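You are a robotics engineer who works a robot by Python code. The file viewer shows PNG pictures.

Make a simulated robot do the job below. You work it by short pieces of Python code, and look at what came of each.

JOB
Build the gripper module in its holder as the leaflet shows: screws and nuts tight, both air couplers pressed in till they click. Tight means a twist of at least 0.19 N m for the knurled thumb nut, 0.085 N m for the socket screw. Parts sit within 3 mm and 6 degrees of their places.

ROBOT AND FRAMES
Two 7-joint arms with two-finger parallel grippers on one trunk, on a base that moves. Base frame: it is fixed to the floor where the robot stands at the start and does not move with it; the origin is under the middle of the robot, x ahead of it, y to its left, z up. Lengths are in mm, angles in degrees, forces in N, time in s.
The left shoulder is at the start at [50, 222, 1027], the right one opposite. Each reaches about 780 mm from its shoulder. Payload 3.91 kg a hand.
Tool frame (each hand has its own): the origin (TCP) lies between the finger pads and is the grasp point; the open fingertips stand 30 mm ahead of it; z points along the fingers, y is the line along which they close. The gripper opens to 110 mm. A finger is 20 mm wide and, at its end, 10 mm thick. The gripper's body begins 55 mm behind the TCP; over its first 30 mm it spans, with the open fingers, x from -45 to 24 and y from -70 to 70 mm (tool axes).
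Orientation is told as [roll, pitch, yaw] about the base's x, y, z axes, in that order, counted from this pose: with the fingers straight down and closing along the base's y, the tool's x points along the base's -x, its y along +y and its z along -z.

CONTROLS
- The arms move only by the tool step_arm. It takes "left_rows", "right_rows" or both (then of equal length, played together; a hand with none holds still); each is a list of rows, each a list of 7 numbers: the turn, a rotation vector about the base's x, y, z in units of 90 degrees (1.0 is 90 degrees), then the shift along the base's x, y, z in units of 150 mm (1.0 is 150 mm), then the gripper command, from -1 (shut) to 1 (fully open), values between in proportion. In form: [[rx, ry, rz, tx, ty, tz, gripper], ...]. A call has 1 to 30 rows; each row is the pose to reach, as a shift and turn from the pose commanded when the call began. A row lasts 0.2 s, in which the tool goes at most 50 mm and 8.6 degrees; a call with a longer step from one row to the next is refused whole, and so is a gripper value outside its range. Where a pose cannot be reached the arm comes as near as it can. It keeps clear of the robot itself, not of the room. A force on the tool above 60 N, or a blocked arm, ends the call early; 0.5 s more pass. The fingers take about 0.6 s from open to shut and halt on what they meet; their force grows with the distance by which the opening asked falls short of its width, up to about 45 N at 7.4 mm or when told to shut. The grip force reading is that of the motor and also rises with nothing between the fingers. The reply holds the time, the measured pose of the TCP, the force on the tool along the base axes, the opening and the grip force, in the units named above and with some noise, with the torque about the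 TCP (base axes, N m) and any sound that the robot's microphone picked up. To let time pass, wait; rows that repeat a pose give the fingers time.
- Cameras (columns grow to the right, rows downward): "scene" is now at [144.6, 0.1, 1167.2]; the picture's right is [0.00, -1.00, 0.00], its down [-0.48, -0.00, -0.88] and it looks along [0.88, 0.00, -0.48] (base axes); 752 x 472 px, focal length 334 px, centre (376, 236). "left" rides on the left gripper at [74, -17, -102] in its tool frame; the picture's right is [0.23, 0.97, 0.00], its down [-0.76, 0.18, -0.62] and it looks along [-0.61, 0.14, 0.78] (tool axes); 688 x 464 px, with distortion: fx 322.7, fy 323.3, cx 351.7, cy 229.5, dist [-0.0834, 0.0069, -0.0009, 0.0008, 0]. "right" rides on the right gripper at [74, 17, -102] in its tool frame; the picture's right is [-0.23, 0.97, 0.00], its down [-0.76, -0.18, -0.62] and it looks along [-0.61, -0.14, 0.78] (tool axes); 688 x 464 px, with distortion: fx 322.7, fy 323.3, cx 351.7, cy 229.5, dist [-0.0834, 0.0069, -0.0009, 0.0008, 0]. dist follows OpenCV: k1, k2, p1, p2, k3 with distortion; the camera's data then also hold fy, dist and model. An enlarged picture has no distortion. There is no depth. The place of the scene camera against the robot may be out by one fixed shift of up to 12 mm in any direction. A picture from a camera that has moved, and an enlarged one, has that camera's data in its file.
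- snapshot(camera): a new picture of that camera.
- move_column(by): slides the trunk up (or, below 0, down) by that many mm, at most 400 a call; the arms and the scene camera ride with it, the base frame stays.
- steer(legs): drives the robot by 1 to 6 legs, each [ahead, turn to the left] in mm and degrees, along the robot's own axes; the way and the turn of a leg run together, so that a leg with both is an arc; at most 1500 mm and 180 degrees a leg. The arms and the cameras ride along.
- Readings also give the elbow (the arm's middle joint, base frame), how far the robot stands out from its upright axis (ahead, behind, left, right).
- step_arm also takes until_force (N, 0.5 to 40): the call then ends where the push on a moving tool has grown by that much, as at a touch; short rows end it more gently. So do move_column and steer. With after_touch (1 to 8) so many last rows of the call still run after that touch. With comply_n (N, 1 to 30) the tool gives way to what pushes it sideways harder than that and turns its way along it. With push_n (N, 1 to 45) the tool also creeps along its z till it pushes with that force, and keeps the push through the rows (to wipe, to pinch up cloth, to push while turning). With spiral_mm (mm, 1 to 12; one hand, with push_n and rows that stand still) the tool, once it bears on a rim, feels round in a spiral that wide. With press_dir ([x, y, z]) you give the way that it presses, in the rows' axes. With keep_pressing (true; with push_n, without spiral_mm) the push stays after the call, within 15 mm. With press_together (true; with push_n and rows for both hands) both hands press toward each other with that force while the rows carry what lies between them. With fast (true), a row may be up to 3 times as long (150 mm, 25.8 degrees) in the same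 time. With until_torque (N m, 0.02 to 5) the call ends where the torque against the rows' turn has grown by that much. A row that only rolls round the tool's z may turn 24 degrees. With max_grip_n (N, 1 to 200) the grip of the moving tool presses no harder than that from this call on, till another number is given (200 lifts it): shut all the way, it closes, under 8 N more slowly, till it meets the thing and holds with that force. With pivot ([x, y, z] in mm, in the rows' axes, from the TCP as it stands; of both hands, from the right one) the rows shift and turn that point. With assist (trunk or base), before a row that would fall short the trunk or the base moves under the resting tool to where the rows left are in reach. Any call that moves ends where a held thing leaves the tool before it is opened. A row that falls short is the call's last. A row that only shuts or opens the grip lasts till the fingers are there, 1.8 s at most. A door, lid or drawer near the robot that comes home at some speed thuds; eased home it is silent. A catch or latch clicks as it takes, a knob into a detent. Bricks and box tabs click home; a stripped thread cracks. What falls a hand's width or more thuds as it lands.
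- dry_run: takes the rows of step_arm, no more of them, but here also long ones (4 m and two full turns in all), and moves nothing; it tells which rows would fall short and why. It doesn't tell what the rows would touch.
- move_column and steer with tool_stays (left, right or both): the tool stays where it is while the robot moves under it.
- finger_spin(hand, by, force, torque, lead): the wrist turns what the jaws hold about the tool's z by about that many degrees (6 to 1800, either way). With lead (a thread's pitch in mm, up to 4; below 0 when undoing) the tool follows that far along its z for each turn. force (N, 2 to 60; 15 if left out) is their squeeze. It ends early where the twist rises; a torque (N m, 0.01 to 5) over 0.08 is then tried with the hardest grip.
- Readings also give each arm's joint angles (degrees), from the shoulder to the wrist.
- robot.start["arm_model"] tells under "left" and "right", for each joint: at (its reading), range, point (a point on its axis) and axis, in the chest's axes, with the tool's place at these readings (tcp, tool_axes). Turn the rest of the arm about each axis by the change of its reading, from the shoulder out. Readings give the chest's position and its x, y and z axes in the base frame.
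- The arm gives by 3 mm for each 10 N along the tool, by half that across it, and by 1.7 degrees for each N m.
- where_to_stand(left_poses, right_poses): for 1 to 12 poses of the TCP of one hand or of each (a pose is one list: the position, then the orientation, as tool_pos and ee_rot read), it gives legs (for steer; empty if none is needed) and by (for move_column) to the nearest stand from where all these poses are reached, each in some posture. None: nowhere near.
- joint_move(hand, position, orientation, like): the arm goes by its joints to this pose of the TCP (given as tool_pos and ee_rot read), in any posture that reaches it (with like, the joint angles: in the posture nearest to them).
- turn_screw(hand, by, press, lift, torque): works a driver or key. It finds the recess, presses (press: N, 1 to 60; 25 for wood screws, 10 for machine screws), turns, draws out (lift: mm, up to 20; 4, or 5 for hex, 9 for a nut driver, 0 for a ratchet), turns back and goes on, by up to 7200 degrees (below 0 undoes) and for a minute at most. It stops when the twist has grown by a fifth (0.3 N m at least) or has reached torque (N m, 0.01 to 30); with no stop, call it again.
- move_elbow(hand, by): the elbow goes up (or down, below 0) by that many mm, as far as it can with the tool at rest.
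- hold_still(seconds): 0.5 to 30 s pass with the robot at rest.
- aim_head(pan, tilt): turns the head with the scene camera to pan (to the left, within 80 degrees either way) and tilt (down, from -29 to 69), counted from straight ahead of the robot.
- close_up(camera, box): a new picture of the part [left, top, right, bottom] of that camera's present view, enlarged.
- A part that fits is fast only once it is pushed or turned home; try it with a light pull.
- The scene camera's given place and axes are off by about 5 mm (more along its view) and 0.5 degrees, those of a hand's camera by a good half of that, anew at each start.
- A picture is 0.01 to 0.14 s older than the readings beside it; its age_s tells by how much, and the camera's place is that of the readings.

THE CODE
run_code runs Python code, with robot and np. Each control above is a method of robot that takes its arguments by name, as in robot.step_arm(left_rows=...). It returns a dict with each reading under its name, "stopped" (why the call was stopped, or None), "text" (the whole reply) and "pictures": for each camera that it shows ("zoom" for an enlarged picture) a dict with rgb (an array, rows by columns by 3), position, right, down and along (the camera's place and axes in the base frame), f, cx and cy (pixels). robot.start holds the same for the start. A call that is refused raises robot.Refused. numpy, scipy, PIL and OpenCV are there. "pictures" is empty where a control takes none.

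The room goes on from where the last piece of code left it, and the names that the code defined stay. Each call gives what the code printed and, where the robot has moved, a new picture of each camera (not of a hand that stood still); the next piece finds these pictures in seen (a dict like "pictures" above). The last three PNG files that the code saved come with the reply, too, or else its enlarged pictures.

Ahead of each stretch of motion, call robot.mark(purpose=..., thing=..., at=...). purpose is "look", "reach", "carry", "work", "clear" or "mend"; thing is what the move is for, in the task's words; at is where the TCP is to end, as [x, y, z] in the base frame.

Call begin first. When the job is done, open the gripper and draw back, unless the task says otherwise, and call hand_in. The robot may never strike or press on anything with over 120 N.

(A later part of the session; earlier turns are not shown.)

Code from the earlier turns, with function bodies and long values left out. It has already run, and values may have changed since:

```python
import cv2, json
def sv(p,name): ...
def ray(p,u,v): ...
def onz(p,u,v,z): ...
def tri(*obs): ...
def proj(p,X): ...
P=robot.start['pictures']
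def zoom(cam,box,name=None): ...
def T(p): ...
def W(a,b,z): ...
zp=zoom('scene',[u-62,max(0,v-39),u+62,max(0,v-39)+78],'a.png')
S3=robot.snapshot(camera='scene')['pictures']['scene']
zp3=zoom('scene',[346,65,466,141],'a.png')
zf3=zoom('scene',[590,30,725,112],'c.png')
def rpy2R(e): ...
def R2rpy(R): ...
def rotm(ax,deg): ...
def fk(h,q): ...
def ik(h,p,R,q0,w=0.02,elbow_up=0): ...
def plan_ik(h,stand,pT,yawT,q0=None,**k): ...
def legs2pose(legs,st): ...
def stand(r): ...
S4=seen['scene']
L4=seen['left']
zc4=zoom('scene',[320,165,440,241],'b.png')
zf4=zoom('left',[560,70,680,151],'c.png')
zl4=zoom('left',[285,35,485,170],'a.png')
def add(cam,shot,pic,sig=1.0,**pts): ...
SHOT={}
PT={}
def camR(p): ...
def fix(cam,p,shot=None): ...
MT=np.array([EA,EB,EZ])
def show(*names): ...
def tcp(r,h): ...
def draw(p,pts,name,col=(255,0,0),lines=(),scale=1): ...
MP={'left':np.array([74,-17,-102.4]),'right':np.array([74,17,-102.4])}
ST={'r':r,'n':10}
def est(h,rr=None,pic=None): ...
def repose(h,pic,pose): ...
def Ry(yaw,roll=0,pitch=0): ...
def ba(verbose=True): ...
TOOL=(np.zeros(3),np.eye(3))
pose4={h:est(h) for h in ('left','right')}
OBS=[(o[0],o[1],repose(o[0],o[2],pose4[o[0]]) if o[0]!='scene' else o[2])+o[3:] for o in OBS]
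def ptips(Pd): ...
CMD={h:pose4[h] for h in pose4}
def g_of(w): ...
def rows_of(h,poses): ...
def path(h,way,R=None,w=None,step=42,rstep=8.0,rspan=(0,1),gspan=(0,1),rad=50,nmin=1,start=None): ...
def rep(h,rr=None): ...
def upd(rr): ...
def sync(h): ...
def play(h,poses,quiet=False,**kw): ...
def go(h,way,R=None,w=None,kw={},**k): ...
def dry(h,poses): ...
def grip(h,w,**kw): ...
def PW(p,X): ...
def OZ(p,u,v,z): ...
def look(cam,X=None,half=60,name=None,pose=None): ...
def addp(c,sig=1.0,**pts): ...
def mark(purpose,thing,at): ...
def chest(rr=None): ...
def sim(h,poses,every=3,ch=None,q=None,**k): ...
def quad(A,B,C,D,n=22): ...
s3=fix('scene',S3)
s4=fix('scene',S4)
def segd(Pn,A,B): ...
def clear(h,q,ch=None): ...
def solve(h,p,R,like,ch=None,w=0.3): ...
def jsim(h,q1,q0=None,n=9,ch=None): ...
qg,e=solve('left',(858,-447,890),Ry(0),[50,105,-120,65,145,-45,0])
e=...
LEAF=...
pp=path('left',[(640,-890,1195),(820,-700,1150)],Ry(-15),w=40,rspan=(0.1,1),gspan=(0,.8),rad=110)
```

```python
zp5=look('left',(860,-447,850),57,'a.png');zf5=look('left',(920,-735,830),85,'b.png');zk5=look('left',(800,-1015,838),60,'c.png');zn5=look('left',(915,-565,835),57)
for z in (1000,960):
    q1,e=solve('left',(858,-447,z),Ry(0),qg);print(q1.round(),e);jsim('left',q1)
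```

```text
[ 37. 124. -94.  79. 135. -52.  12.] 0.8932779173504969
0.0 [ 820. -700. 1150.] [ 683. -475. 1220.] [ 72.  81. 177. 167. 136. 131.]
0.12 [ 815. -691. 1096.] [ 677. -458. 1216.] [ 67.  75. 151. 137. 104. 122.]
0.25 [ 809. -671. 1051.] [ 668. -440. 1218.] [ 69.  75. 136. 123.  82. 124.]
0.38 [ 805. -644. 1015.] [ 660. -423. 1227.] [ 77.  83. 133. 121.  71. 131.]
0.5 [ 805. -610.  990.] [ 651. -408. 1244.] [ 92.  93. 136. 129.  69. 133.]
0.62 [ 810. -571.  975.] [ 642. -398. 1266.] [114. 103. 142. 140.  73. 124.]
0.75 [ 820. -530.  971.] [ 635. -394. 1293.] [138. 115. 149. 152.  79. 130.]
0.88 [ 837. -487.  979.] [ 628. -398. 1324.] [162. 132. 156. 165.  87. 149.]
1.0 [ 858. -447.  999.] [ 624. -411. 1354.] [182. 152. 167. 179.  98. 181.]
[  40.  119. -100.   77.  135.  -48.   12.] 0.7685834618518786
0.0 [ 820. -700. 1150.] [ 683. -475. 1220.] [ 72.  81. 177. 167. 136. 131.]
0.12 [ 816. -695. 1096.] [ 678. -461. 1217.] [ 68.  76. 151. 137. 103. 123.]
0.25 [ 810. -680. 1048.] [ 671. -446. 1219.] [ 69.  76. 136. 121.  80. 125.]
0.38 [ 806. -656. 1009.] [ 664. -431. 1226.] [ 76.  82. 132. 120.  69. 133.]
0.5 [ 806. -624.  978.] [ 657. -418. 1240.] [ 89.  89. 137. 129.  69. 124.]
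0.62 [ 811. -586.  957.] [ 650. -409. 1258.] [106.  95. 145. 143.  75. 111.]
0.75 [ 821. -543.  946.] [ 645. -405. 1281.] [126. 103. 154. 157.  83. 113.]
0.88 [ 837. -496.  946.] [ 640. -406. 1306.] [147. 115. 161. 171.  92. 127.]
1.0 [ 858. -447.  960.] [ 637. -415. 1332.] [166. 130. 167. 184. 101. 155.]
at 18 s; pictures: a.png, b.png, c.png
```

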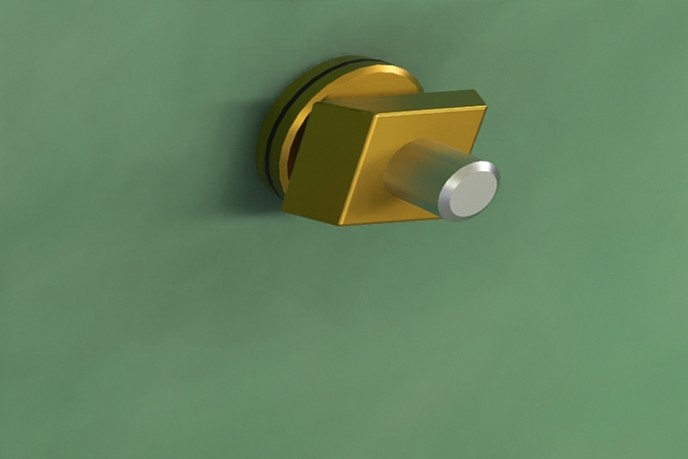

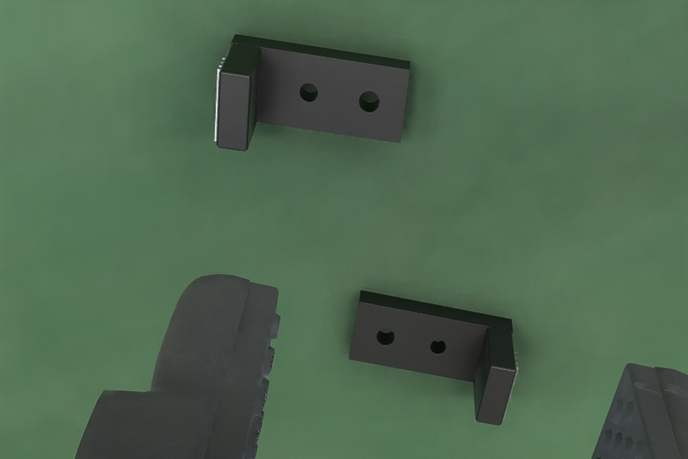

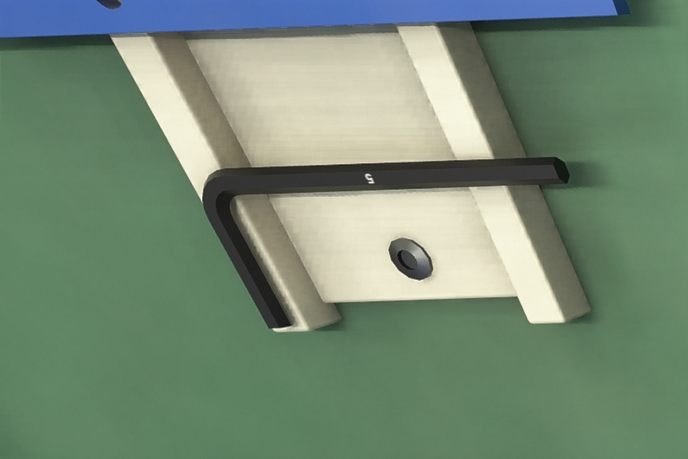

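```python
addp(zp5,Ptop=(473,194),Pa=(376,113),Pb=(487,105),Pc=(339,225),Pe=(314,102),Pf=(475,90))
add('scene',3,zp3,Ptop=(386,163),Pa=(420,222),Pb=(369,234),Pc=(399,199),Pd=(345,206),Pe=(427,250),Pf=(357,268),Ph=(331,240))
add('scene',2,zp,Pa=(376,46),Pb=(314,55),Pd=(285,35),Pe=(385,92),Pf=(299,107),Ph=(267,83))
addp(zf5,f1B=(369,102),f1s=(309,92),f2B=(385,337),f2s=(438,347),f1t=(234,111),f2t=(496,395))
add('left',4,repose('left',zf4,pose4['left']),f1B=(236,196),f1s=(180,239),f2B=(373,311),f2s=(432,272),f1t=(172,310),f2t=(563,254))
ba();show('Ptop','Pa','Pb','Pc','Pd','Pe','Pf','Ph','f1B','f1s','f1t','f2B','f2s','f2t')
def jmove(h,p,R,like):
    rr=upd(robot.joint_move(hand=h,position=[float(x) for x in W(*p)],orientation=[float(x) for x in R2rpy(MT.T@R)],like=[float(x) for x in like]))
    if rr['stopped']: sync(h)
    else: CMD[h]=(np.array(p,float),R)
    rep(h);return rr
tp=(PT['Ptop'][0],PT['Ptop'][1],950)
q1,e=solve('left',tp,Ry(0),qg)
jmove('left',tp,Ry(0),q1);print(clear('left',ST['r']['left_joint angles']))
zp6=look('left',PT['Ptop']-[0,0,25],75,'a.png');zn6=look('left',(915,-565,835),57,'b.png');sv(zn5,'c.png')
```

```text
rms 0.58 [(3, 'scene', 'Pc', array([-3.2, -2.7]))]
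scene [-0.7   5.72  9.03 -0.09  0.11 -0.23]
left [-1.32  0.3   0.62  0.33  0.25  0.09]
right [-0.33  2.4   1.53  0.    0.01  0.1 ]
Ptop [ 843.2 -437.6  879.6]
Pa [ 831.8 -450.1  857. ]
Pb [ 831.2 -426.2  856.9]
Pc [ 854.5 -449.4  856.7]
Pd [ 857.2 -427.   855.6]
Pe [ 832.4 -455.5  842.2]
Pf [ 830.8 -420.9  842.6]
Ph [ 856.8 -421.   841.5]
f1B [ 875.1 -723.6  828.6]
f1s [ 871.3 -743.2  828.6]
f1t [ 867.5 -763.9  858.1]
f2B [ 961.  -722.9  828.2]
f2s [ 965.8 -703.2  828.1]
f2t [ 969.6 -682.7  858.6]
left t 21.4 pos [ 843.9 -437.3  950.5] cmd [ 843.2 -437.6  950. ] rpy [ 0.1 -0.2  0.1] F [ 0.4 -0.2 -1.1] M [-0.04  0.01  0.01] w 40.0 gf 0.0 q [  42.  120. -103.   81.  134.  -45.   12.] elb [ 630. -406. 1336.] {}
(array([ 842.838, -436.775,  951.123]), array([ 630.609, -407.333, 1334.588]), array([169., 120., 152., 171.,  89., 137.]))
at 21 s; pictures: scene, left, a.png, b.png, c.png
```

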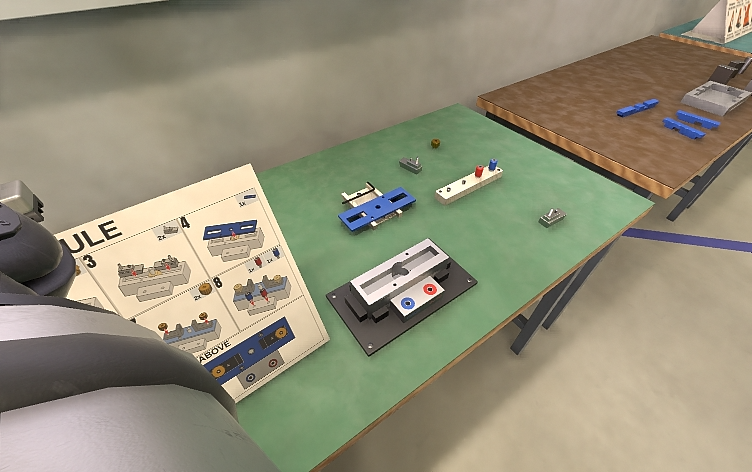

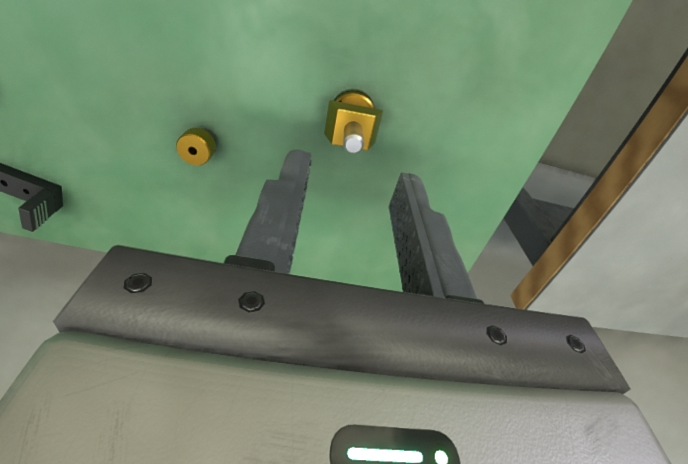

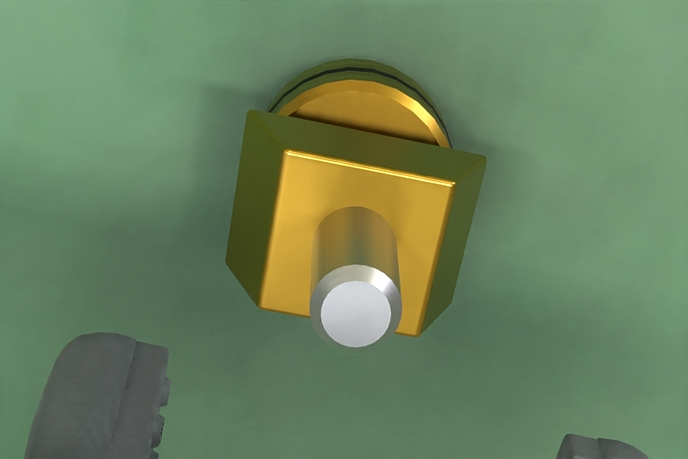

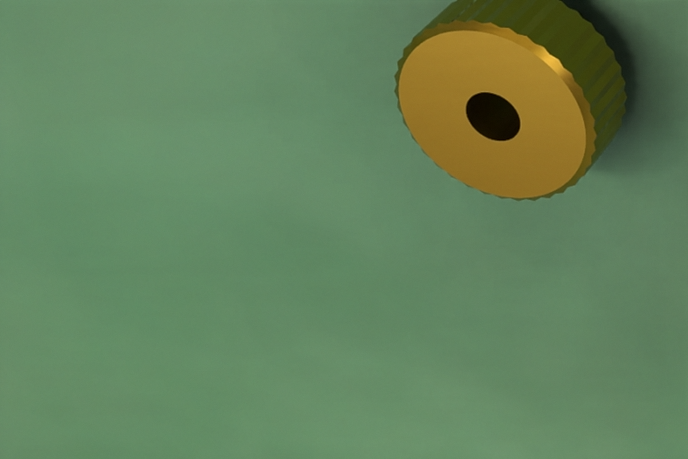

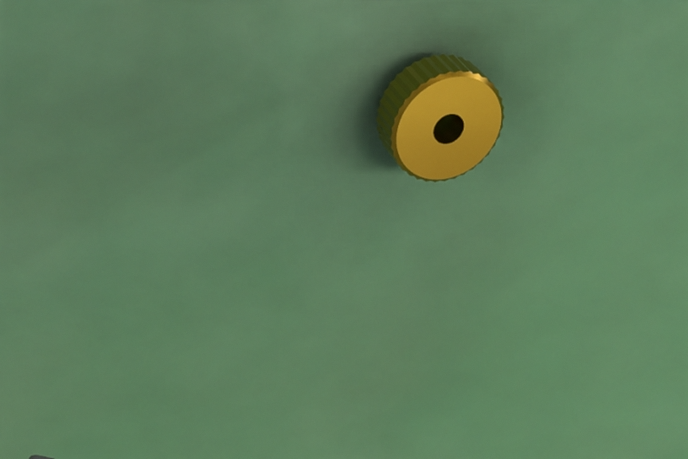

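```python
OBS=[o for o in OBS if not(o[0]=='scene' and o[3] in('Pc','Pd','Ph'))]
addp(zp6,Ptop=(356,314));addp(zp6,2,Pa=(286,150),Pb=(455,182),Pc=(258,307),Pe=(248,109),Pf=(487,155))
addp(zn6,n1=(493,116.5));addp(zn5,n1=(448.5,129));add('scene',2,zp,n1=(524,15))
ba();show('Ptop','Pa','Pb','Pc','Pe','Pf','n1');print(SHOT['left',zp6['shot']],zp6['pose'][0])
def refix(c): 
    d=fix(c['cam'],{**c['raw'],'rgb':c['rgb']},c['shot']);d.update({k:c[k] for k in ('raw','cam','shot','pose')});return d
zp6=refix(zp6)
def ang(d): return round(float(np.degrees(np.arctan2(d[1],d[0]))),2)
c=[OZ(zp6,*uv,857) for uv in [(286,150),(455,182),(419,337),(258,307)]];print(np.array(c),np.mean(c,0),ang(c[1]-c[0]),ang(c[2]-c[3]),ang(c[3]-c[0]),ang(c[2]-c[1]))
print('rod',np.linalg.norm(OZ(zp6,310,303,878)-OZ(zp6,402,310,878)))
zn6=refix(zn6);print('nut dia',np.linalg.norm(OZ(zn6,395,80,PT['n1'][2]-1)-OZ(zn6,597,140,PT['n1'][2]-1)),np.linalg.norm(OZ(zn6,466,109,PT['n1'][2])-OZ(zn6,520,124,PT['n1'][2])))
```

```text
rms 0.47 []
scene [-1.37  5.99  8.73 -0.09  0.1  -0.27]
left [-1.59  0.27  0.32  0.3   0.34  0.12]
right [-0.38  2.48  1.22  0.01  0.02  0.09]
Ptop [ 843.6 -436.4  879.5]
Pa [ 832.4 -448.7  856.9]
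Pb [ 831.6 -425.   856.9]
Pc [ 855.4 -447.9  856.9]
Pe [ 832.9 -454.4  842.1]
Pf [ 831.2 -419.5  842.5]
n1 [ 890.  -544.   839.2]
[-0.112 -0.269 -0.027  0.013 -0.004 -0.005] [ 843.86  -437.458  950.478]
[[ 832.552 -448.576  857.   ]
 [ 831.458 -425.132  857.   ]
 [ 854.513 -423.989  857.   ]
 [ 855.359 -447.93   857.   ]] [ 843.471 -436.407  857.   ] 92.67 92.02 1.62 2.84
rod 11.948924581655605
nut dia 24.94829754963719 6.64737952681776
at 21 s; pictures: none, as the robot has not moved
```

```python
go('left',[(843.3,-436.4,890)],Ry(2.3),w=26)
grip('left',0)
zp7=look('left',(843.5,-436.4,857),75,'a.png')
def sim(h,poses,every=3,ch=None,q=None):
    q=np.array(ST['r'][h+'_joint angles']) if q is None else np.array(q,float)
    for i,(p,R,g) in enumerate(poses):
        q,e=solve(h,p,R,q,ch)
        if i%every==0 or i==len(poses)-1: cc=clear(h,q,ch);print(i,p.round(0),q.round(0),round(e,1),'elb',cc[1].round(0),cc[2])
    return q
BC=(PT['FL']+PT['BL']+PT['BR']+PT['FR'])/4;print(BC)
pp=path('left',[(843,-436.4,1010),(830,-880,1020),(BC[0],BC[1],1010),(BC[0],BC[1],962)],Ry(0),rad=(60,120,40))
print(len(pp));dry('left',pp);sim('left',pp)
```

```text
left t 22.9 pos [ 844.1 -437.3  890. ] cmd [ 843.3 -436.4  890. ] rpy [-0.1  0.2  2.2] F [ 0.4  0.  -0.3] M [-0.   -0.01  0.01] w 25.3 gf 0.2 q [  47.  112. -114.   75.  138.  -39.   11.] elb [ 650. -420. 1296.] {"left joints allow a turn about the tool's z of": [190.0, -170.0]}
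left t 23.5 pos [ 844.2 -437.4  890.2] cmd [ 843.3 -436.4  890. ] rpy [-0.1  0.2  2.2] F [0.6 0.7 1.2] M [-0.02 -0.01  0.  ] w 11.1 gf 44.8 q [  47.  112. -114.   75.  138.  -39.   11.] elb [ 654. -423. 1295.] {"left joints allow a turn about the tool's z of": [190.0, -170.0]}
[ 535.115 -929.526  874.232]
22
every row is in reach
0 [ 843. -436.  906.] [  46.  114. -111.   77.  137.  -40.   12.] 0.3 elb [ 646. -416. 1306.] [146.  98. 153. 185. 109. 114.]
3 [ 842. -469. 1006.] [ 36. 126. -90.  86. 132. -51.  20.] 0.4 elb [ 617. -411. 1367.] [191. 151. 150. 164.  82. 164.]
6 [ 838. -593. 1014.] [ 23. 120. -67.  91. 124. -54.  41.] 0.5 elb [ 644. -452. 1364.] [182. 156. 142. 155.  73. 154.]
9 [ 835. -718. 1016.] [ 10. 105. -34.  86. 108. -68.  61.] 1.4 elb [ 681. -493. 1307.] [141. 145. 132. 146.  64. 144.]
12 [ 813. -839. 1018.] [  43.   69.  -30.   75.   71. -100.   70.] 0.8 elb [ 691. -580. 1166.] [ 24.  33. 125. 122.  81. 136.]
15 [ 709. -900. 1016.] [  46.   60.  -33.   87.   68. -105.   88.] 0.4 elb [ 679. -621. 1139.] [ -5.   2.  97.  43. 111. 109.]
18 [ 586. -921. 1012.] [  46.   50.  -37.  103.   66. -110.  109.] 0.3 elb [ 657. -657. 1109.] [-40. -35. 120.  53. 175. 114.]
21 [ 535. -930.  962.] [  42.   44.  -42.  104.   60. -106.  115.] 0.1 elb [ 637. -669. 1081.] [-47. -42. 137.  73. 195. 125.]
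at 24 s; pictures: scene, left, a.png
```

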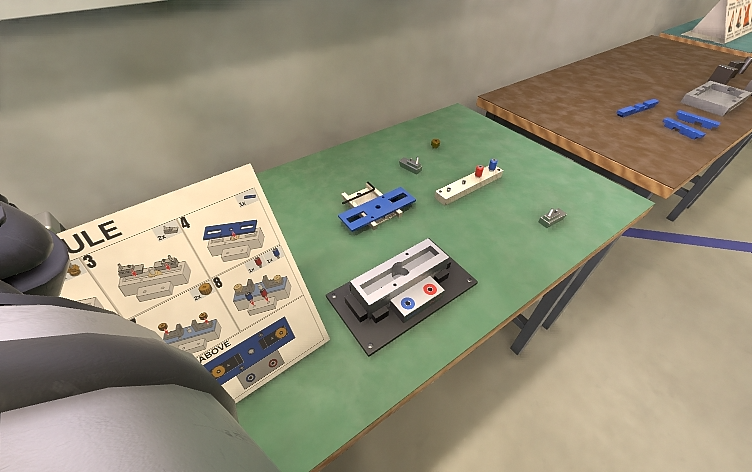

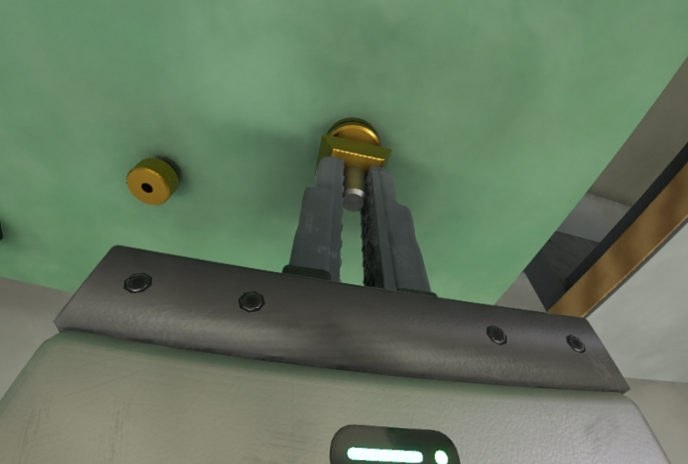

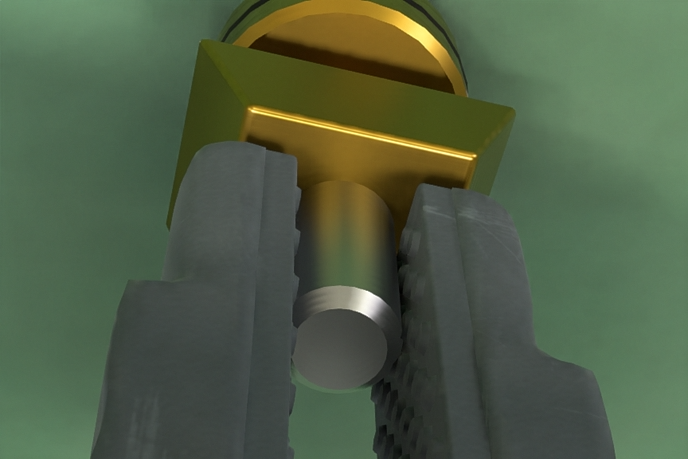

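```python
def toolpic(c):
    h=c['cam'];return fix(h,repose(h,{**c['raw'],'rgb':c['rgb']},TOOL))
t7=toolpic(zp7)
print('in tool',OZ(t7,340,349,890-879.5),OZ(t7,249,105,33),OZ(t7,477,155,33),OZ(t7,200,40,47.7),OZ(t7,516,107,47.7))
q0=sim('left',path('left',[(843.3,-436.4,1010)]))
for tp,lk in [((800,-880,1090),[110,60,-135,70,120,-65,80]),((760,-930,1060),[110,60,-135,70,120,-65,80])]:
    q1,e=solve('left',tp,Ry(0),lk);print(q1.round(),e);jsim('left',q1,q0)
    sim('left',path('left',[(BC[0],BC[1],1030),(BC[0],BC[1],962)],start=(np.array(tp,float),Ry(0))),every=2,q=q1)
```

```text
in tool [ 0.902 -0.035 10.5  ] [ 12.553 -11.887  33.   ] [12.528 11.711 33.   ] [ 12.008 -17.705  47.7  ] [12.426 17.509 47.7  ]
0 [ 843. -436.  904.] [  46.  114. -111.   77.  137.  -40.   12.] 0.3 elb [ 647. -416. 1305.] [145.  98. 153. 183. 110. 113.]
3 [ 843. -436.  996.] [ 39. 126. -97.  83. 134. -50.  14.] 0.2 elb [ 615. -402. 1359.] [187. 144. 153. 168.  84. 168.]
4 [ 843. -436. 1010.] [ 39. 127. -95.  84. 134. -52.  14.] 0.1 elb [ 610. -401. 1366.] [192. 153. 153. 167.  85. 166.]
[ 126.   64. -138.   69.  109.  -83.   71.] 0.6515266760499768
0.0 [ 843. -436. 1010.] [ 610. -401. 1366.] [192. 153. 153. 167.  85. 166.]
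0.12 [ 825. -481.  956.] [ 630. -398. 1319.] [159. 118. 149. 163.  81. 123.]
0.25 [ 808. -540.  918.] [ 650. -412. 1278.] [123.  93. 151. 170.  86.  84.]
0.38 [ 795. -605.  900.] [ 668. -439. 1247.] [ 95.  80. 152. 148.  87.  60.]
0.5 [ 786. -673.  902.] [ 684. -475. 1231.] [ 81.  76. 146. 146.  79.  51.]
0.62 [ 783. -737.  922.] [ 694. -515. 1229.] [ 79.  83. 131. 146.  63.  65.]
0.75 [ 785. -796.  961.] [ 700. -556. 1243.] [ 91.  99. 115. 128.  52.  99.]
0.88 [ 791. -844. 1017.] [ 698. -591. 1271.] [114. 126. 123. 118.  82. 127.]
1.0 [ 800. -880. 1090.] [ 688. -616. 1311.] [143. 167. 158. 136. 133. 145.]
0 [ 785. -883. 1087.] [ 127.   64. -138.   73.  109.  -82.   74.] 0.3 elb [ 688. -613. 1311.] [143. 164. 148. 123. 128. 136.]
2 [ 719. -895. 1072.] [ 128.   64. -138.   87.  107.  -78.   87.] 0.5 elb [ 687. -613. 1314.] [145. 144. 114.  69. 122. 105.]
4 [ 641. -910. 1054.] [ 126.   59. -138.   98.  106.  -73.  102.] 0.3 elb [ 681. -635. 1323.] [153. 132. 107.  40. 149. 104.]
6 [ 563. -924. 1034.] [ 123.   51. -136.  105.  106.  -67.  116.] 0.3 elb [ 664. -677. 1333.] [163. 139. 138.  75. 197. 124.]
8 [ 535. -930.  977.] [ 114.   45. -137.  105.  101.  -58.  123.] 0.2 elb [ 654. -712. 1315.] [154. 117. 141.  78. 200. 127.]
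9 [ 535. -930.  962.] [ 112.   45. -137.  104.  100.  -56.  124.] 0.1 elb [ 653. -717. 1308.] [149. 108. 137.  73. 195. 125.]
[ 119.   56. -137.   69.  114.  -76.   77.] 0.29539160095453454
0.0 [ 843. -436. 1010.] [ 610. -401. 1366.] [192. 153. 153. 167.  85. 166.]
0.12 [ 824. -486.  950.] [ 634. -403. 1318.] [157. 116. 149. 164.  82. 119.]
0.25 [ 805. -549.  909.] [ 656. -421. 1276.] [120.  91. 151. 161.  88.  77.]
0.38 [ 788. -620.  887.] [ 675. -453. 1244.] [ 93.  76. 144. 134.  87.  46.]
0.5 [ 775. -693.  886.] [ 689. -494. 1227.] [ 78.  72. 135. 126.  76.  34.]
0.62 [ 765. -763.  903.] [ 698. -541. 1226.] [ 77.  75. 121. 138.  55.  36.]
0.75 [ 760. -828.  938.] [ 700. -587. 1241.] [ 90.  84. 107. 115.  60.  82.]
0.88 [ 759. -884.  991.] [ 693. -628. 1271.] [114. 104. 119.  94.  98. 133.]
1.0 [ 760. -930. 1060.] [ 677. -661. 1312.] [146. 147. 156. 111. 151. 156.]
0 [ 745. -930. 1058.] [ 120.   56. -137.   72.  113.  -75.   80.] 0.3 elb [ 677. -657. 1314.] [147. 145. 148. 100. 149. 148.]
2 [ 679. -930. 1049.] [ 123.   56. -138.   87.  110.  -72.   93.] 0.5 elb [ 676. -653. 1322.] [153. 136. 125.  61. 152. 127.]
4 [ 601. -930. 1039.] [ 124.   52. -138.   99.  108.  -68.  108.] 0.4 elb [ 668. -669. 1332.] [161. 136. 129.  60. 181. 123.]
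6 [ 536. -930. 1005.] [ 119.   45. -138.  106.  104.  -61.  122.] 0.3 elb [ 653. -704. 1331.] [165. 134. 147.  86. 208. 131.]
8 [ 535. -930.  962.] [ 113.   44. -139.  104.  101.  -55.  123.] 0.1 elb [ 650. -719. 1313.] [153. 111. 137.  73. 195. 125.]
at 24 s; pictures: none, as the robot has not moved
```

```python
for mid in [(840,-600,1070),(840,-660,1050)]:
    pp=path('left',[(843.3,-436.4,1000),mid],Ry(0),rad=60,rspan=(.3,1))
    q0=sim('left',pp)
    for tp,lk in [((770,-920,1040),[100,60,-125,70,120,-65,80])]:
        q1,e=solve('left',tp,Ry(0),lk);print(q1.round(),e);jsim('left',q1,q0)
sim('left',path('left',[(BC[0],BC[1]-15,1020),(BC[0],BC[1],962)],start=(np.array(tp,float),Ry(0))),every=2,q=q1)
```

```text
0 [ 843. -436.  904.] [  46.  114. -111.   77.  137.  -40.   12.] 0.3 elb [ 647. -416. 1305.] [145.  98. 153. 183. 110. 113.]
3 [ 843. -459. 1002.] [ 37. 126. -93.  85. 133. -51.  18.] 0.4 elb [ 617. -408. 1364.] [189. 149. 151. 165.  82. 166.]
6 [ 841. -562. 1054.] [ 26. 127. -70.  91. 129. -58.  33.] 0.4 elb [ 623. -439. 1387.] [198. 181. 153. 162.  89. 155.]
8 [ 840. -600. 1070.] [ 22. 126. -61.  91. 128. -61.  38.] 0.2 elb [ 629. -452. 1390.] [198. 191. 156. 164.  95. 152.]
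[ 112.   60. -129.   68.  108.  -77.   76.] 0.4188048950423878
0.0 [ 840. -600. 1070.] [ 629. -452. 1390.] [198. 191. 156. 164.  95. 152.]
0.12 [ 829. -605. 1021.] [ 646. -437. 1343.] [170. 157. 144. 152.  80. 148.]
0.25 [ 813. -630.  977.] [ 662. -439. 1297.] [137. 124. 136. 144.  70. 128.]
0.38 [ 795. -672.  944.] [ 677. -459. 1260.] [105.  99. 132. 141.  65.  89.]
0.5 [ 778. -723.  927.] [ 689. -491. 1234.] [ 84.  83. 124. 136.  57.  64.]
0.62 [ 765. -777.  928.] [ 697. -532. 1224.] [ 75.  78. 109. 125.  47.  58.]
0.75 [ 758. -831.  946.] [ 700. -576. 1230.] [ 80.  82. 103. 106.  61.  90.]
0.88 [ 760. -879.  983.] [ 696. -617. 1253.] [ 99.  96. 117.  93.  95. 133.]
1.0 [ 770. -920. 1040.] [ 685. -651. 1289.] [128. 130. 148. 107. 138. 153.]
0 [ 843. -436.  905.] [  46.  114. -111.   77.  137.  -40.   12.] 0.3 elb [ 647. -416. 1305.] [145.  98. 153. 184. 110. 113.]
3 [ 843. -465. 1002.] [ 36. 126. -92.  86. 132. -51.  19.] 0.4 elb [ 618. -410. 1364.] [189. 149. 151. 165.  82. 166.]
6 [ 841. -580. 1032.] [ 25. 123. -68.  91. 126. -56.  38.] 0.4 elb [ 635. -446. 1374.] [189. 168. 147. 159.  81. 155.]
9 [ 840. -660. 1050.] [ 16. 118. -49.  89. 121. -63.  49.] 0.3 elb [ 655. -475. 1362.] [179. 176. 147. 156.  83. 149.]
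[ 112.   60. -129.   68.  108.  -77.   76.] 0.4188048950423878
0.0 [ 840. -660. 1050.] [ 655. -475. 1362.] [179. 176. 147. 156.  83. 149.]
0.12 [ 831. -658. 1010.] [ 666. -460. 1321.] [153. 148. 141. 150.  75. 149.]
0.25 [ 814. -676.  972.] [ 676. -463. 1281.] [122. 119. 134. 142.  68. 124.]
0.38 [ 795. -710.  944.] [ 685. -481. 1248.] [ 95.  95. 128. 137.  61.  88.]
0.5 [ 776. -754.  929.] [ 693. -510. 1226.] [ 77.  80. 117. 129.  51.  64.]
0.62 [ 761. -801.  931.] [ 698. -548. 1220.] [ 72.  75. 104. 116.  51.  66.]
0.75 [ 754. -847.  950.] [ 700. -587. 1228.] [ 79.  80. 104.  99.  70. 101.]
0.88 [ 757. -888.  986.] [ 695. -623. 1252.] [ 99.  95. 119.  91. 101. 135.]
1.0 [ 770. -920. 1040.] [ 685. -651. 1289.] [128. 130. 148. 107. 138. 153.]
0 [ 755. -922. 1039.] [ 113.   60. -129.   72.  107.  -77.   79.] 0.3 elb [ 685. -649. 1290.] [130. 127. 141.  96. 136. 146.]
2 [ 689. -928. 1033.] [ 115.   59. -129.   85.  105.  -74.   93.] 0.5 elb [ 684. -650. 1296.] [134. 118. 121.  58. 144. 128.]
4 [ 610. -937. 1026.] [ 115.   55. -129.   96.  103.  -71.  108.] 0.3 elb [ 675. -670. 1305.] [142. 119. 130.  60. 179. 130.]
6 [ 538. -940. 1003.] [ 112.   48. -128.  103.  101.  -66.  122.] 0.3 elb [ 660. -704. 1307.] [146. 123. 155.  92. 214. 140.]
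8 [ 535. -930.  962.] [ 108.   47. -131.  104.   96.  -61.  124.] 0.1 elb [ 661. -710. 1290.] [134.  98. 137.  73. 195. 125.]
at 24 s; pictures: none, as the robot has not moved
```

```python
mark('carry','piston',(BC[0],BC[1],905))
go('left',[(843.3,-436.4,1000),(843,-600,1085)],Ry(0),rad=60,rspan=(.3,1))
tp=(780,-920,1060);q1,e=solve('left',tp,Ry(0),[100,60,-128,70,120,-65,80])
def jsafe(h,q1,zmin,cmin=35):
    q0=np.array(ST['r'][h+'_joint angles']);C=[clear(h,q0+(q1-q0)*t) for t in np.linspace(0,1,25)]
    z=min(c[0][2] for c in C);m=min(c[2].min() for c in C);print('min z',z,'min clear',m);return z>zmin and m>cmin
if jsafe('left',q1,925):
    jmove('left',tp,Ry(0),q1)
    if T(ST['r']['left_elbow'])[2]>1260:
        go('left',[(BC[0]+20,BC[1]-12,1020),(BC[0]+0.7,BC[1],962)])
zb8=look('left',BC,200,'a.png');zs8=look('scene',BC+[0,0,20],62,'b.png');zr8=look('right',BC+[0,0,20],57,'c.png')
```

```text
left t 25.7 pos [ 842.3 -600.6 1083.5] cmd [ 843. -600. 1085.] rpy [ 0.2 -0.1  0.3] F [ 0.3 -0.3 -2. ] M [-0.03  0.04  0.04] w 11.1 gf 45.1 q [ 22. 127. -60.  90. 128. -63.  38.] elb [ 624. -452. 1393.] {"left joints allow a turn about the tool's z of": [220.0, -150.0]}
min z 933.5949651378228 min clear 50.0
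left t 29.5 pos [ 780.  -920.7 1059.9] cmd [ 780. -920. 1060.] rpy [-0.1  0.1 -0.1] F [ 0.2  0.1 -0.9] M [-0.01 -0.    0.01] w 11.1 gf 44.8 q [ 112.   60. -123.   66.  106.  -82.   75.] elb [ 684. -651. 1289.] {}
left t 31.6 pos [ 534.6 -930.7  960.7] cmd [ 535.8 -929.5  962. ] rpy [-0.1  0.   0.1] F [-0.1  0.  -1.6] M [0.02 0.01 0.  ] w 11.1 gf 45.0 q [ 102.   50. -123.  104.   92.  -66.  125.] elb [ 668. -705. 1269.] {"left joints allow a turn about the tool's z of": [290.0, -50.0]}
at 32 s; pictures: scene, left, a.png, b.png, c.png
```

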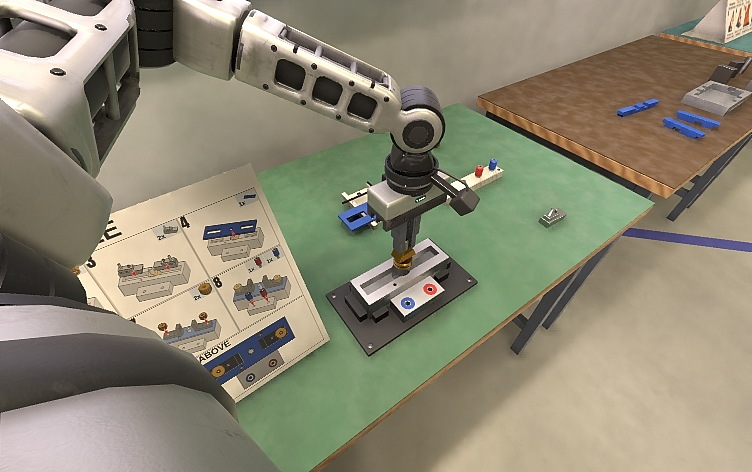

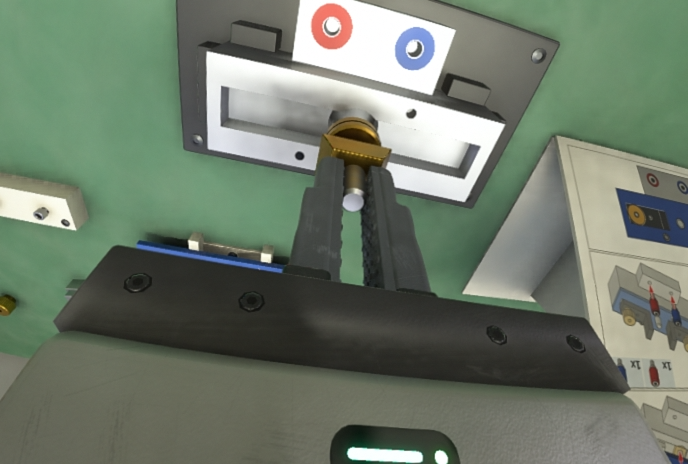

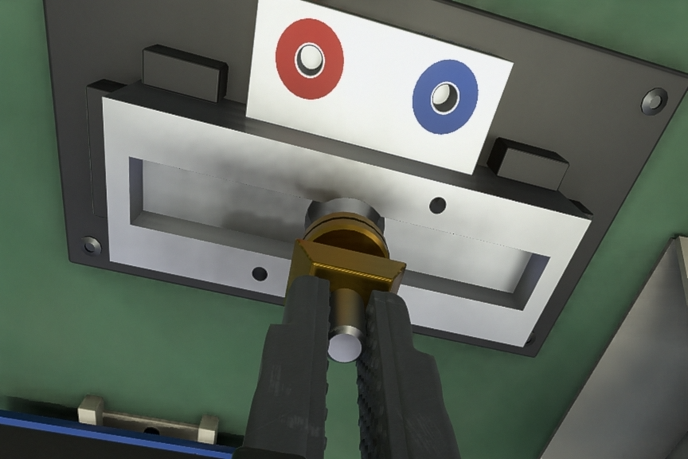

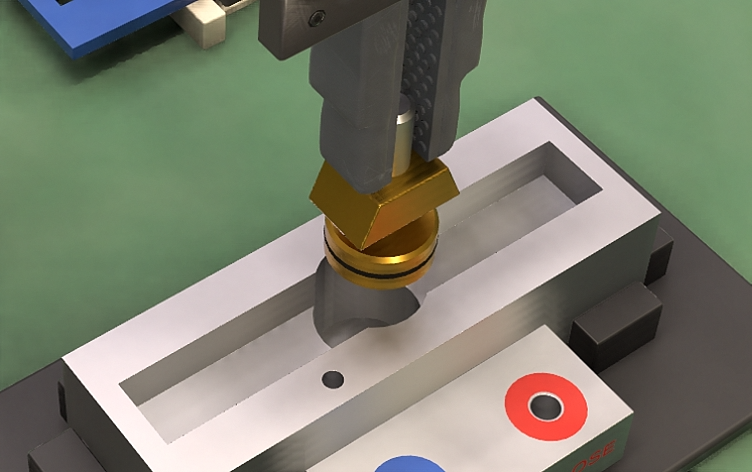

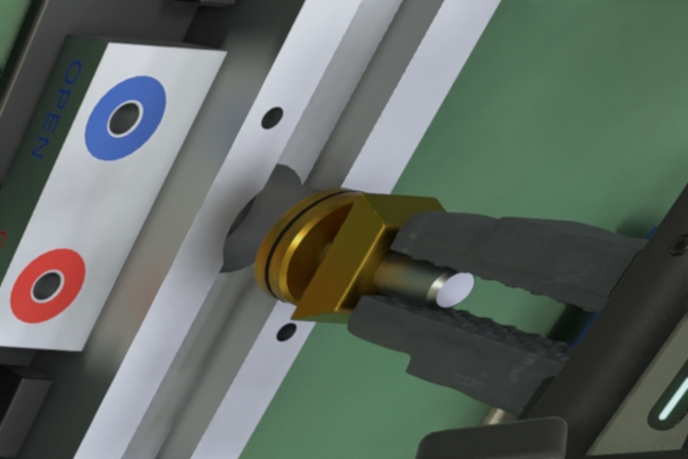

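```python
addp(zb8,0.7,FR=(103,97),FL=(591,221),BL=(525,346),BR=(109,261),h1=(437.5,205.5),h2=(260,274),pr=(309.5,60),pb=(444.5,98),sFR=(129,157),sFL=(551,256),sBL=(523,310),sBR=(129,224))
addp(zs8,BL=(61,357),BR=(535,97),FR=(661,213),sBL=(118,383),sFL=(168,443),sBR=(549,141),sFR=(602,189),h1=(333,379.5),pr=(545.5,406.5))
addp(zr8,h1=(272,117.5),h2=(286,332),pb=(125,118),pr=(47.5,286))
ba();show('FL','BL','BR','FR','sFL','sBL','sBR','sFR','h1','h2','pb','pr')
zb8,zs8,zr8=map(refix,(zb8,zs8,zr8))
def TRI(*o): x,e=tri(*o);return T(x),e
BC=np.mean([PT[n] for n in ('FL','BL','BR','FR','sFL','sBL','sBR','sFR','h1','h2')],0);print('BC',BC)
print(TRI((zb8,345,348),(zr8,455,290)))
print(TRI((zb8,299,240),(zs8,459,193),(zr8,293,319)),TRI((zb8,407,263),(zs8,361,249),(zr8,360,195)))
def truepose(c):
    """tool pose from the fitted camera pose"""
    t=toolpic(c);Rt=MT@camR(t);pt=MT@t['position'];R=MT@camR(c)@Rt.T
    return MT@c['position']-R@pt,R
p,R=truepose(zb8);print('tool',p,R2rpy(R),'piston bottom',p+R@[.6,0,71],'top',p+R@[.9,0,10.5])
print(OZ(zs8,309,200,p[2]-47.7))
t8=toolpic(zb8);print(OZ(t8,345,348,10.5),OZ(t8,299,240,47.7),OZ(t8,407,263,47.7))
# bore
z4=fix('left',repose('left',zl4,pose4['left']),4)
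print('slot floor',TRI((zs8,545,175),(zb8,143,210)))
print('bore',[OZ(z4,*uv,BC[2]) for uv in [(289,255),(356,258)]])
```

```text
rms 0.51 []
scene [-1.22  6.15  8.87 -0.08  0.12 -0.32]
left [-1.53  0.26  0.47  0.31  0.32  0.13]
right [-0.4   2.4   1.34 -0.01  0.03  0.09]
FL [ 506.2 -841.8  874.3]
BL [ 563.7 -841.5  874.3]
BR [  563.9 -1017.7   874.3]
FR [  506.  -1017.2   874.3]
sFL [ 522.7 -849.9  874.3]
sBL [ 547.2 -849.8  874.3]
sBR [  547.2 -1009.5   874.3]
sFR [  522.9 -1009.2   874.3]
h1 [ 514.1 -899.6  874.3]
h2 [ 556.  -959.7  874.3]
pb [ 483.1 -904.6  852.6]
pr [ 483.  -954.5  852.6]
BC [ 534.996 -929.597  874.313]
(array([ 533.7, -930.6,  950.7]), [0.0, 0.0])
(array([ 522.3, -947.4,  914.4]), [0.2, 0.3, 0.4]) (array([ 522.3, -913.3,  913.6]), [0.2, 0.2, 0.4])
tool [ 534.839 -930.63   960.811] [-0.056  0.008  0.03 ] piston bottom [ 534.229 -930.7    889.811] top [ 533.938 -930.641  950.311]
[ 544.588 -912.376  913.111]
[ 0.938  0.061 10.5  ] [ 12.017 -16.575  47.7  ] [12.384 17.64  47.7  ]
slot floor (array([  546.6, -1009.3,   859.1]), [0.3, 0.3])
bore [array([ 520.32 , -936.709,  874.313]), array([ 549.127, -921.858,  874.313])]
at 32 s; pictures: none, as the robot has not moved
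```

```python
c=CMD['left'][0]+[1.0,0.9,0]
go('left',[(c[0],c[1],952),(c[0],c[1],903)],rad=3,step=10,kw=dict(until_force=8))
zs9=look('scene',BC+[0,0,10],62,'a.png');zb9=look('left',BC,110,'b.png')
```

```text
left t 35.2 pos [ 535.8 -930.   907.6] cmd [ 536.2 -930.2  907.2] rpy [-0.1  0.1  0.1] F [-0.7 -0.7  0.1] M [ 0.    0.03 -0.01] w 11.1 gf 45.1 q [  96.   48. -125.  101.   88.  -59.  126.] elb [ 663. -717. 1242.] {'stopped': "stopped in row 13 (left hand): the force on the tool changed by as much as was asked; the commanded pose now lies on the row's line, as far along as the tool got", "left joints allow a turn about the tool's z of": [290.0, -40.0], 'stopped in row 13 (left hand)': "the force on the tool changed by as much as was asked; the commanded pose now lies on the row's line, as far along as the tool got"}
at 35 s; pictures: scene, left, a.png, b.png
```

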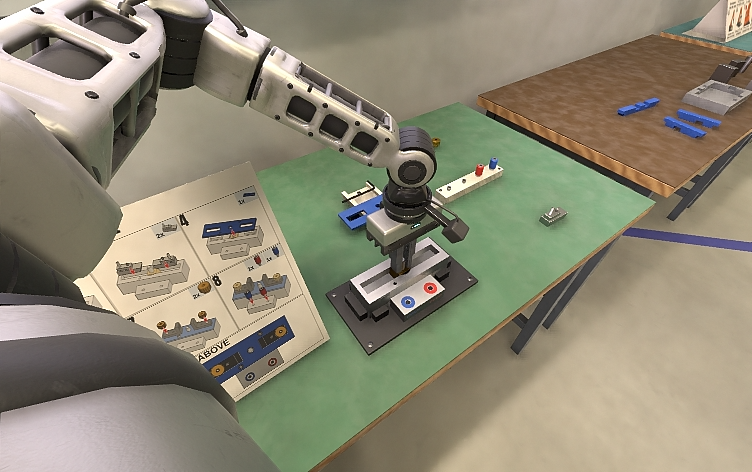

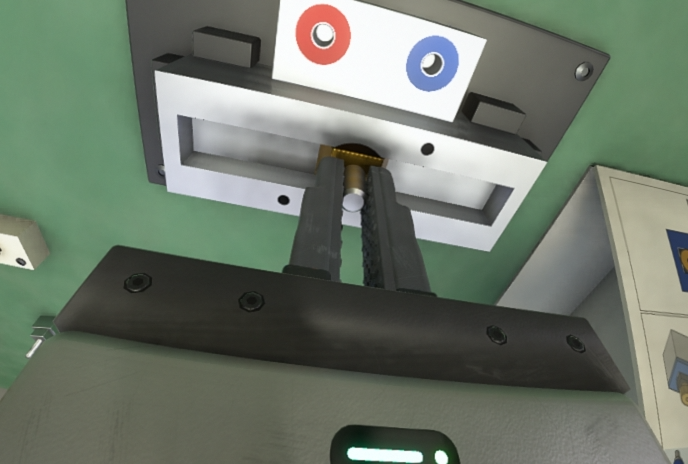

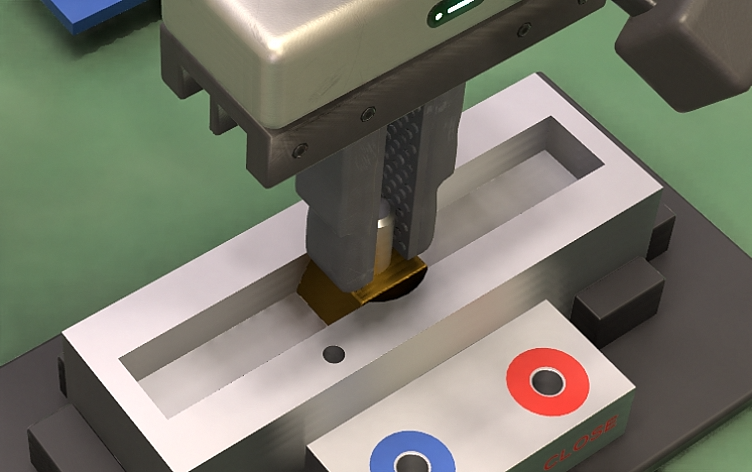

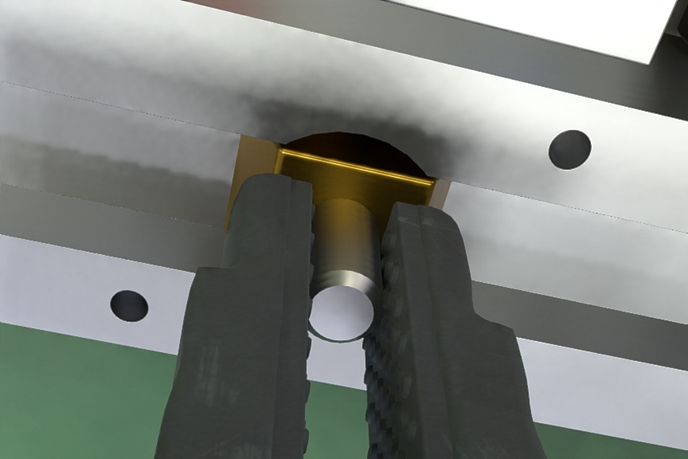

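```python
def rep(h,rr=None):
    rr=rr or ST['r'];p,R=tcp(rr,h)
    extra={k:v for k,v in rr.items() if not k.startswith(('left_','right_','stopped in','left joints allow','right joints allow')) and k not in ('text','pictures','t','trunk travel left (down, up)','robot x, y, heading','stands out','chest position','chest axes','head pan, tilt','taken') and v is not None}
    print(h,'t',rr['t'],'pos',T(p),'cmd',CMD[h][0].round(1),'rpy',R2rpy(MT@R).round(1),'F',(MT@rr[h+'_force']).round(1),'M',(MT@rr[h+'_ft_torque']).round(2),'w',rr[h+'_gripper_width'],'gf',rr[h+'_grasp_force'],'q',np.round(rr[h+'_joint angles']),'elb',T(rr[h+'_elbow']).round(0),extra or '')
zj1=look('scene',(490,-1320,835),62,'a.png');zj2=look('scene',(860,-1255,835),62,'b.png');zt9=look('scene',(680,-1270,845),62,'c.png')
```

```text
at 35 s; pictures: a.png, b.png, c.png
```

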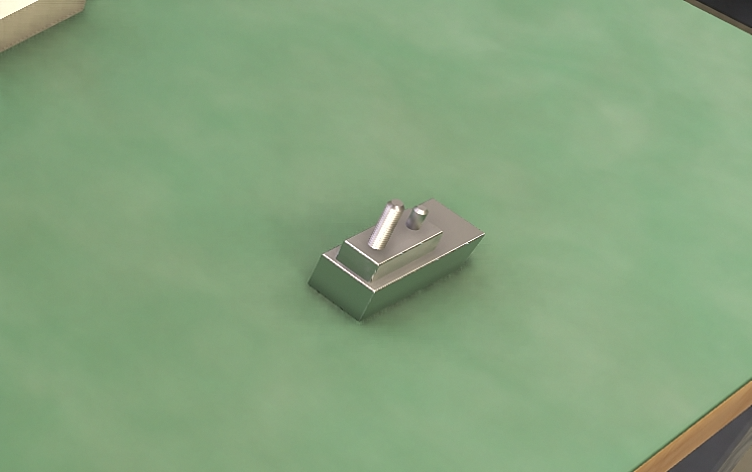

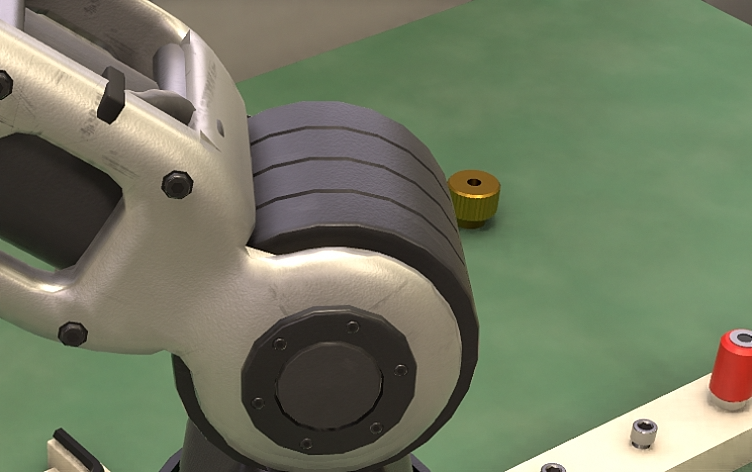

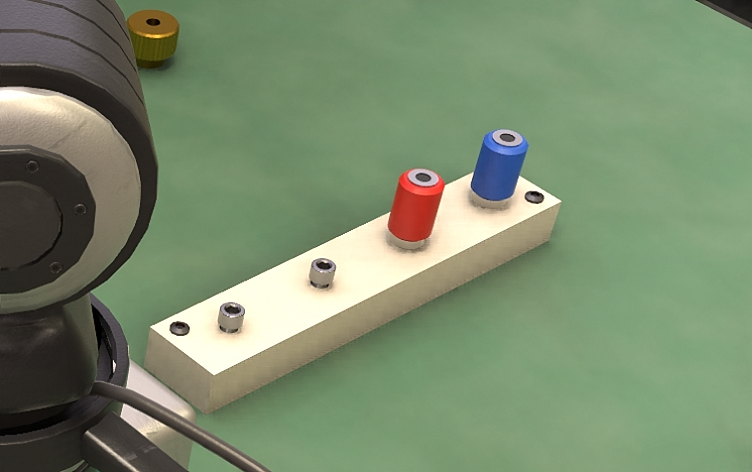

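```python
addp(zt9,s1=(232,310),s2=(323,265),cr=(423,178),cb=(507.5,138),n2=(153,22))
add('scene',3,zf3,s1=(427,284),s2=(496,265),cr=(594,205),cb=(661.5,188),n2=(300,108))
addp(zs9,BL=(62,331),BR=(537,72),FR=(662,188),sBL=(119,358),sFL=(169,418),sBR=(551,116),sFR=(604,164),h1=(334,354.5),pr=(547,382))
addp(zk5,k0=(561,170),k1=(280,325),rk=(409,259));add('scene',4,zc4,k0=(145,238),k1=(299,107),rk=(244,179))
ba(False);show('s1','s2','cr','cb','n2','k0','k1','rk')
zj1=refix(zj1);zk5=refix(zk5)
print('key corner',OZ(zk5,213,183,838),OZ(zk5,300,179,838))
c=[OZ(zj1,*uv,834) for uv in [(374,292),(323,254),(434,199),(485,235)]];print(np.array(c),ang(c[3]-c[0]))
f3=fix('scene',zf3,3)
c=[OZ(f3,*uv,834) for uv in [(128,170),(158,159),(252,200),(228,208)]];print(np.array(c),ang(c[3]-c[0]))
l4=fix('left',repose('left',L4,pose4['left']),4)
print(OZ(l4,420,261,834),OZ(l4,265,242,834))
print('stud far',OZ(f3,255,146,862),'near',OZ(zj1,396,205,862))
```

```text
rms 0.5 []
s1 [  674.3 -1184.6   848.8]
s2 [  674.3 -1234.2   849.4]
cr [  674.6 -1284.7   871. ]
cb [  674.2 -1334.4   871.5]
n2 [  863.1 -1316.5   840.4]
k0 [ 785.8 -958.7  834.9]
k1 [  818.5 -1050.3   835.6]
rk [  805.7 -1015.7   824. ]
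key corner [  785.568 -1045.382   838.   ] [  785.366 -1023.027   838.   ]
[[  472.514 -1293.962   834.   ]
 [  495.518 -1296.123   834.   ]
 [  490.48  -1356.988   834.   ]
 [  467.558 -1354.591   834.   ]] -94.67
[[  850.129 -1172.908   834.   ]
 [  854.166 -1200.013   834.   ]
 [  796.262 -1209.689   834.   ]
 [  794.187 -1189.29    834.   ]] -163.68
[  818.862 -1189.17    834.   ] [  481.167 -1313.61    834.   ]
stud far [  804.176 -1197.373   862.   ] near [  483.554 -1305.024   862.   ]
at 35 s; pictures: none, as the robot has not moved
```

```python
dst=np.float32([[29,88],[29,-88],[-29,-88],[-29,88]])
for src,pts in [([(474,107),(696,57),(685,168),(470,222)],[(499,160),(525,153),(584.5,139),(641,126),(666,120),(544.5,188),(624.5,89),(559,146),(610,133)]),([(190,270),(492,84),(598,194),(324,394)],[(296,307),(333,282),(414,227),(486,179),(516,159),(408,304),(419,154),(380,251),(447,205)])]:
    Hm=cv2.getPerspectiveTransform(np.float32(src),dst);print(cv2.perspectiveTransform(np.float32([pts]),Hm)[0].round(1).tolist())
c4=fix('scene',zc4,4);print('cover slots',[(OZ(c4,*uv,PT['c0'][2])-PT['c0'])[:2].round(1) for uv in [(164,334),(188,360),(274,284),(299,310),(426,214),(453,238),(523,170),(549,193)]]);show('c0','c1','c2')
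for poses in [[(481,-1325,865),(822,-1190,865),(723,-1015,865),(674,-1234,875),(535,-930,930)],[(822,-1190,865),(863,-1316,860),(723,-1015,865),(535,-930,930)],[(822,-1190,865),(723,-1015,865),(535,-930,930)]]:
  for h in ('right','left'):
    s=robot.where_to_stand(**{h+'_poses':[list(W(*p))+[0,0,27] for p in poses]});print(h,s['legs'],s['by'],s['legs'] and legs2pose(s['legs'],ST['r']['robot x, y, heading']))
```

```text
[[-0.5, 67.0999984741211], [-0.10000000149011612, 46.900001525878906], [-0.20000000298023224, -0.4000000059604645], [-0.4000000059604645, -46.70000076293945], [-0.4000000059604645, -67.5], [-20.799999237060547, 29.700000762939453], [20.899999618530273, -30.299999237060547], [-0.699999988079071, 20.0], [-0.20000000298023224, -21.100000381469727]]
[[0.10000000149011612, 67.80000305175781], [0.20000000298023224, 47.29999923706055], [0.30000001192092896, -0.6000000238418579], [0.20000000298023224, -46.79999923706055], [0.20000000298023224, -67.19999694824219], [-20.799999237060547, 29.700000762939453], [21.299999237060547, -30.100000381469727], [0.0, 20.399999618530273], [0.30000001192092896, -21.200000762939453]]
cover slots [array([ 7.8, 80. ]), array([-8.1, 80.1]), array([ 7.6, 33.9]), array([-8.9, 34.3]), array([  7.8, -34.3]), array([ -8.9, -34.3]), array([  7.6, -80.2]), array([ -8.8, -79.7])]
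c0 [  724.5 -1014.7   840.4]
c1 [ 703.7 -984.7  840.3]
c2 [  745.5 -1045.    840.2]
right [[0.0, -11.3], [382.4, 0.0], [0.0, 101.3]] -100.0 (array([ 208.5, -968.3]), 16.6)
left [[0.0, -18.4], [474.3, 0.0], [0.0, 18.4]] 0.0 (array([  158.3, -1061.6]), -73.4)
right [[0.0, -9.5], [456.2, 0.0], [0.0, 99.5]] -300.0 (array([  229.5, -1040.2]), 16.6)
left [[0.0, -15.9], [546.0, 0.0], [0.0, 0.9]] -100.0 (array([  179.8, -1133.5]), -88.4)
right [[0.0, -11.3], [382.4, 0.0], [0.0, 101.3]] -100.0 (array([ 208.5, -968.3]), 16.6)
left [[0.0, -18.4], [474.3, 0.0], [0.0, 18.4]] 0.0 (array([  158.3, -1061.6]), -73.4)
at 35 s; pictures: scene
```

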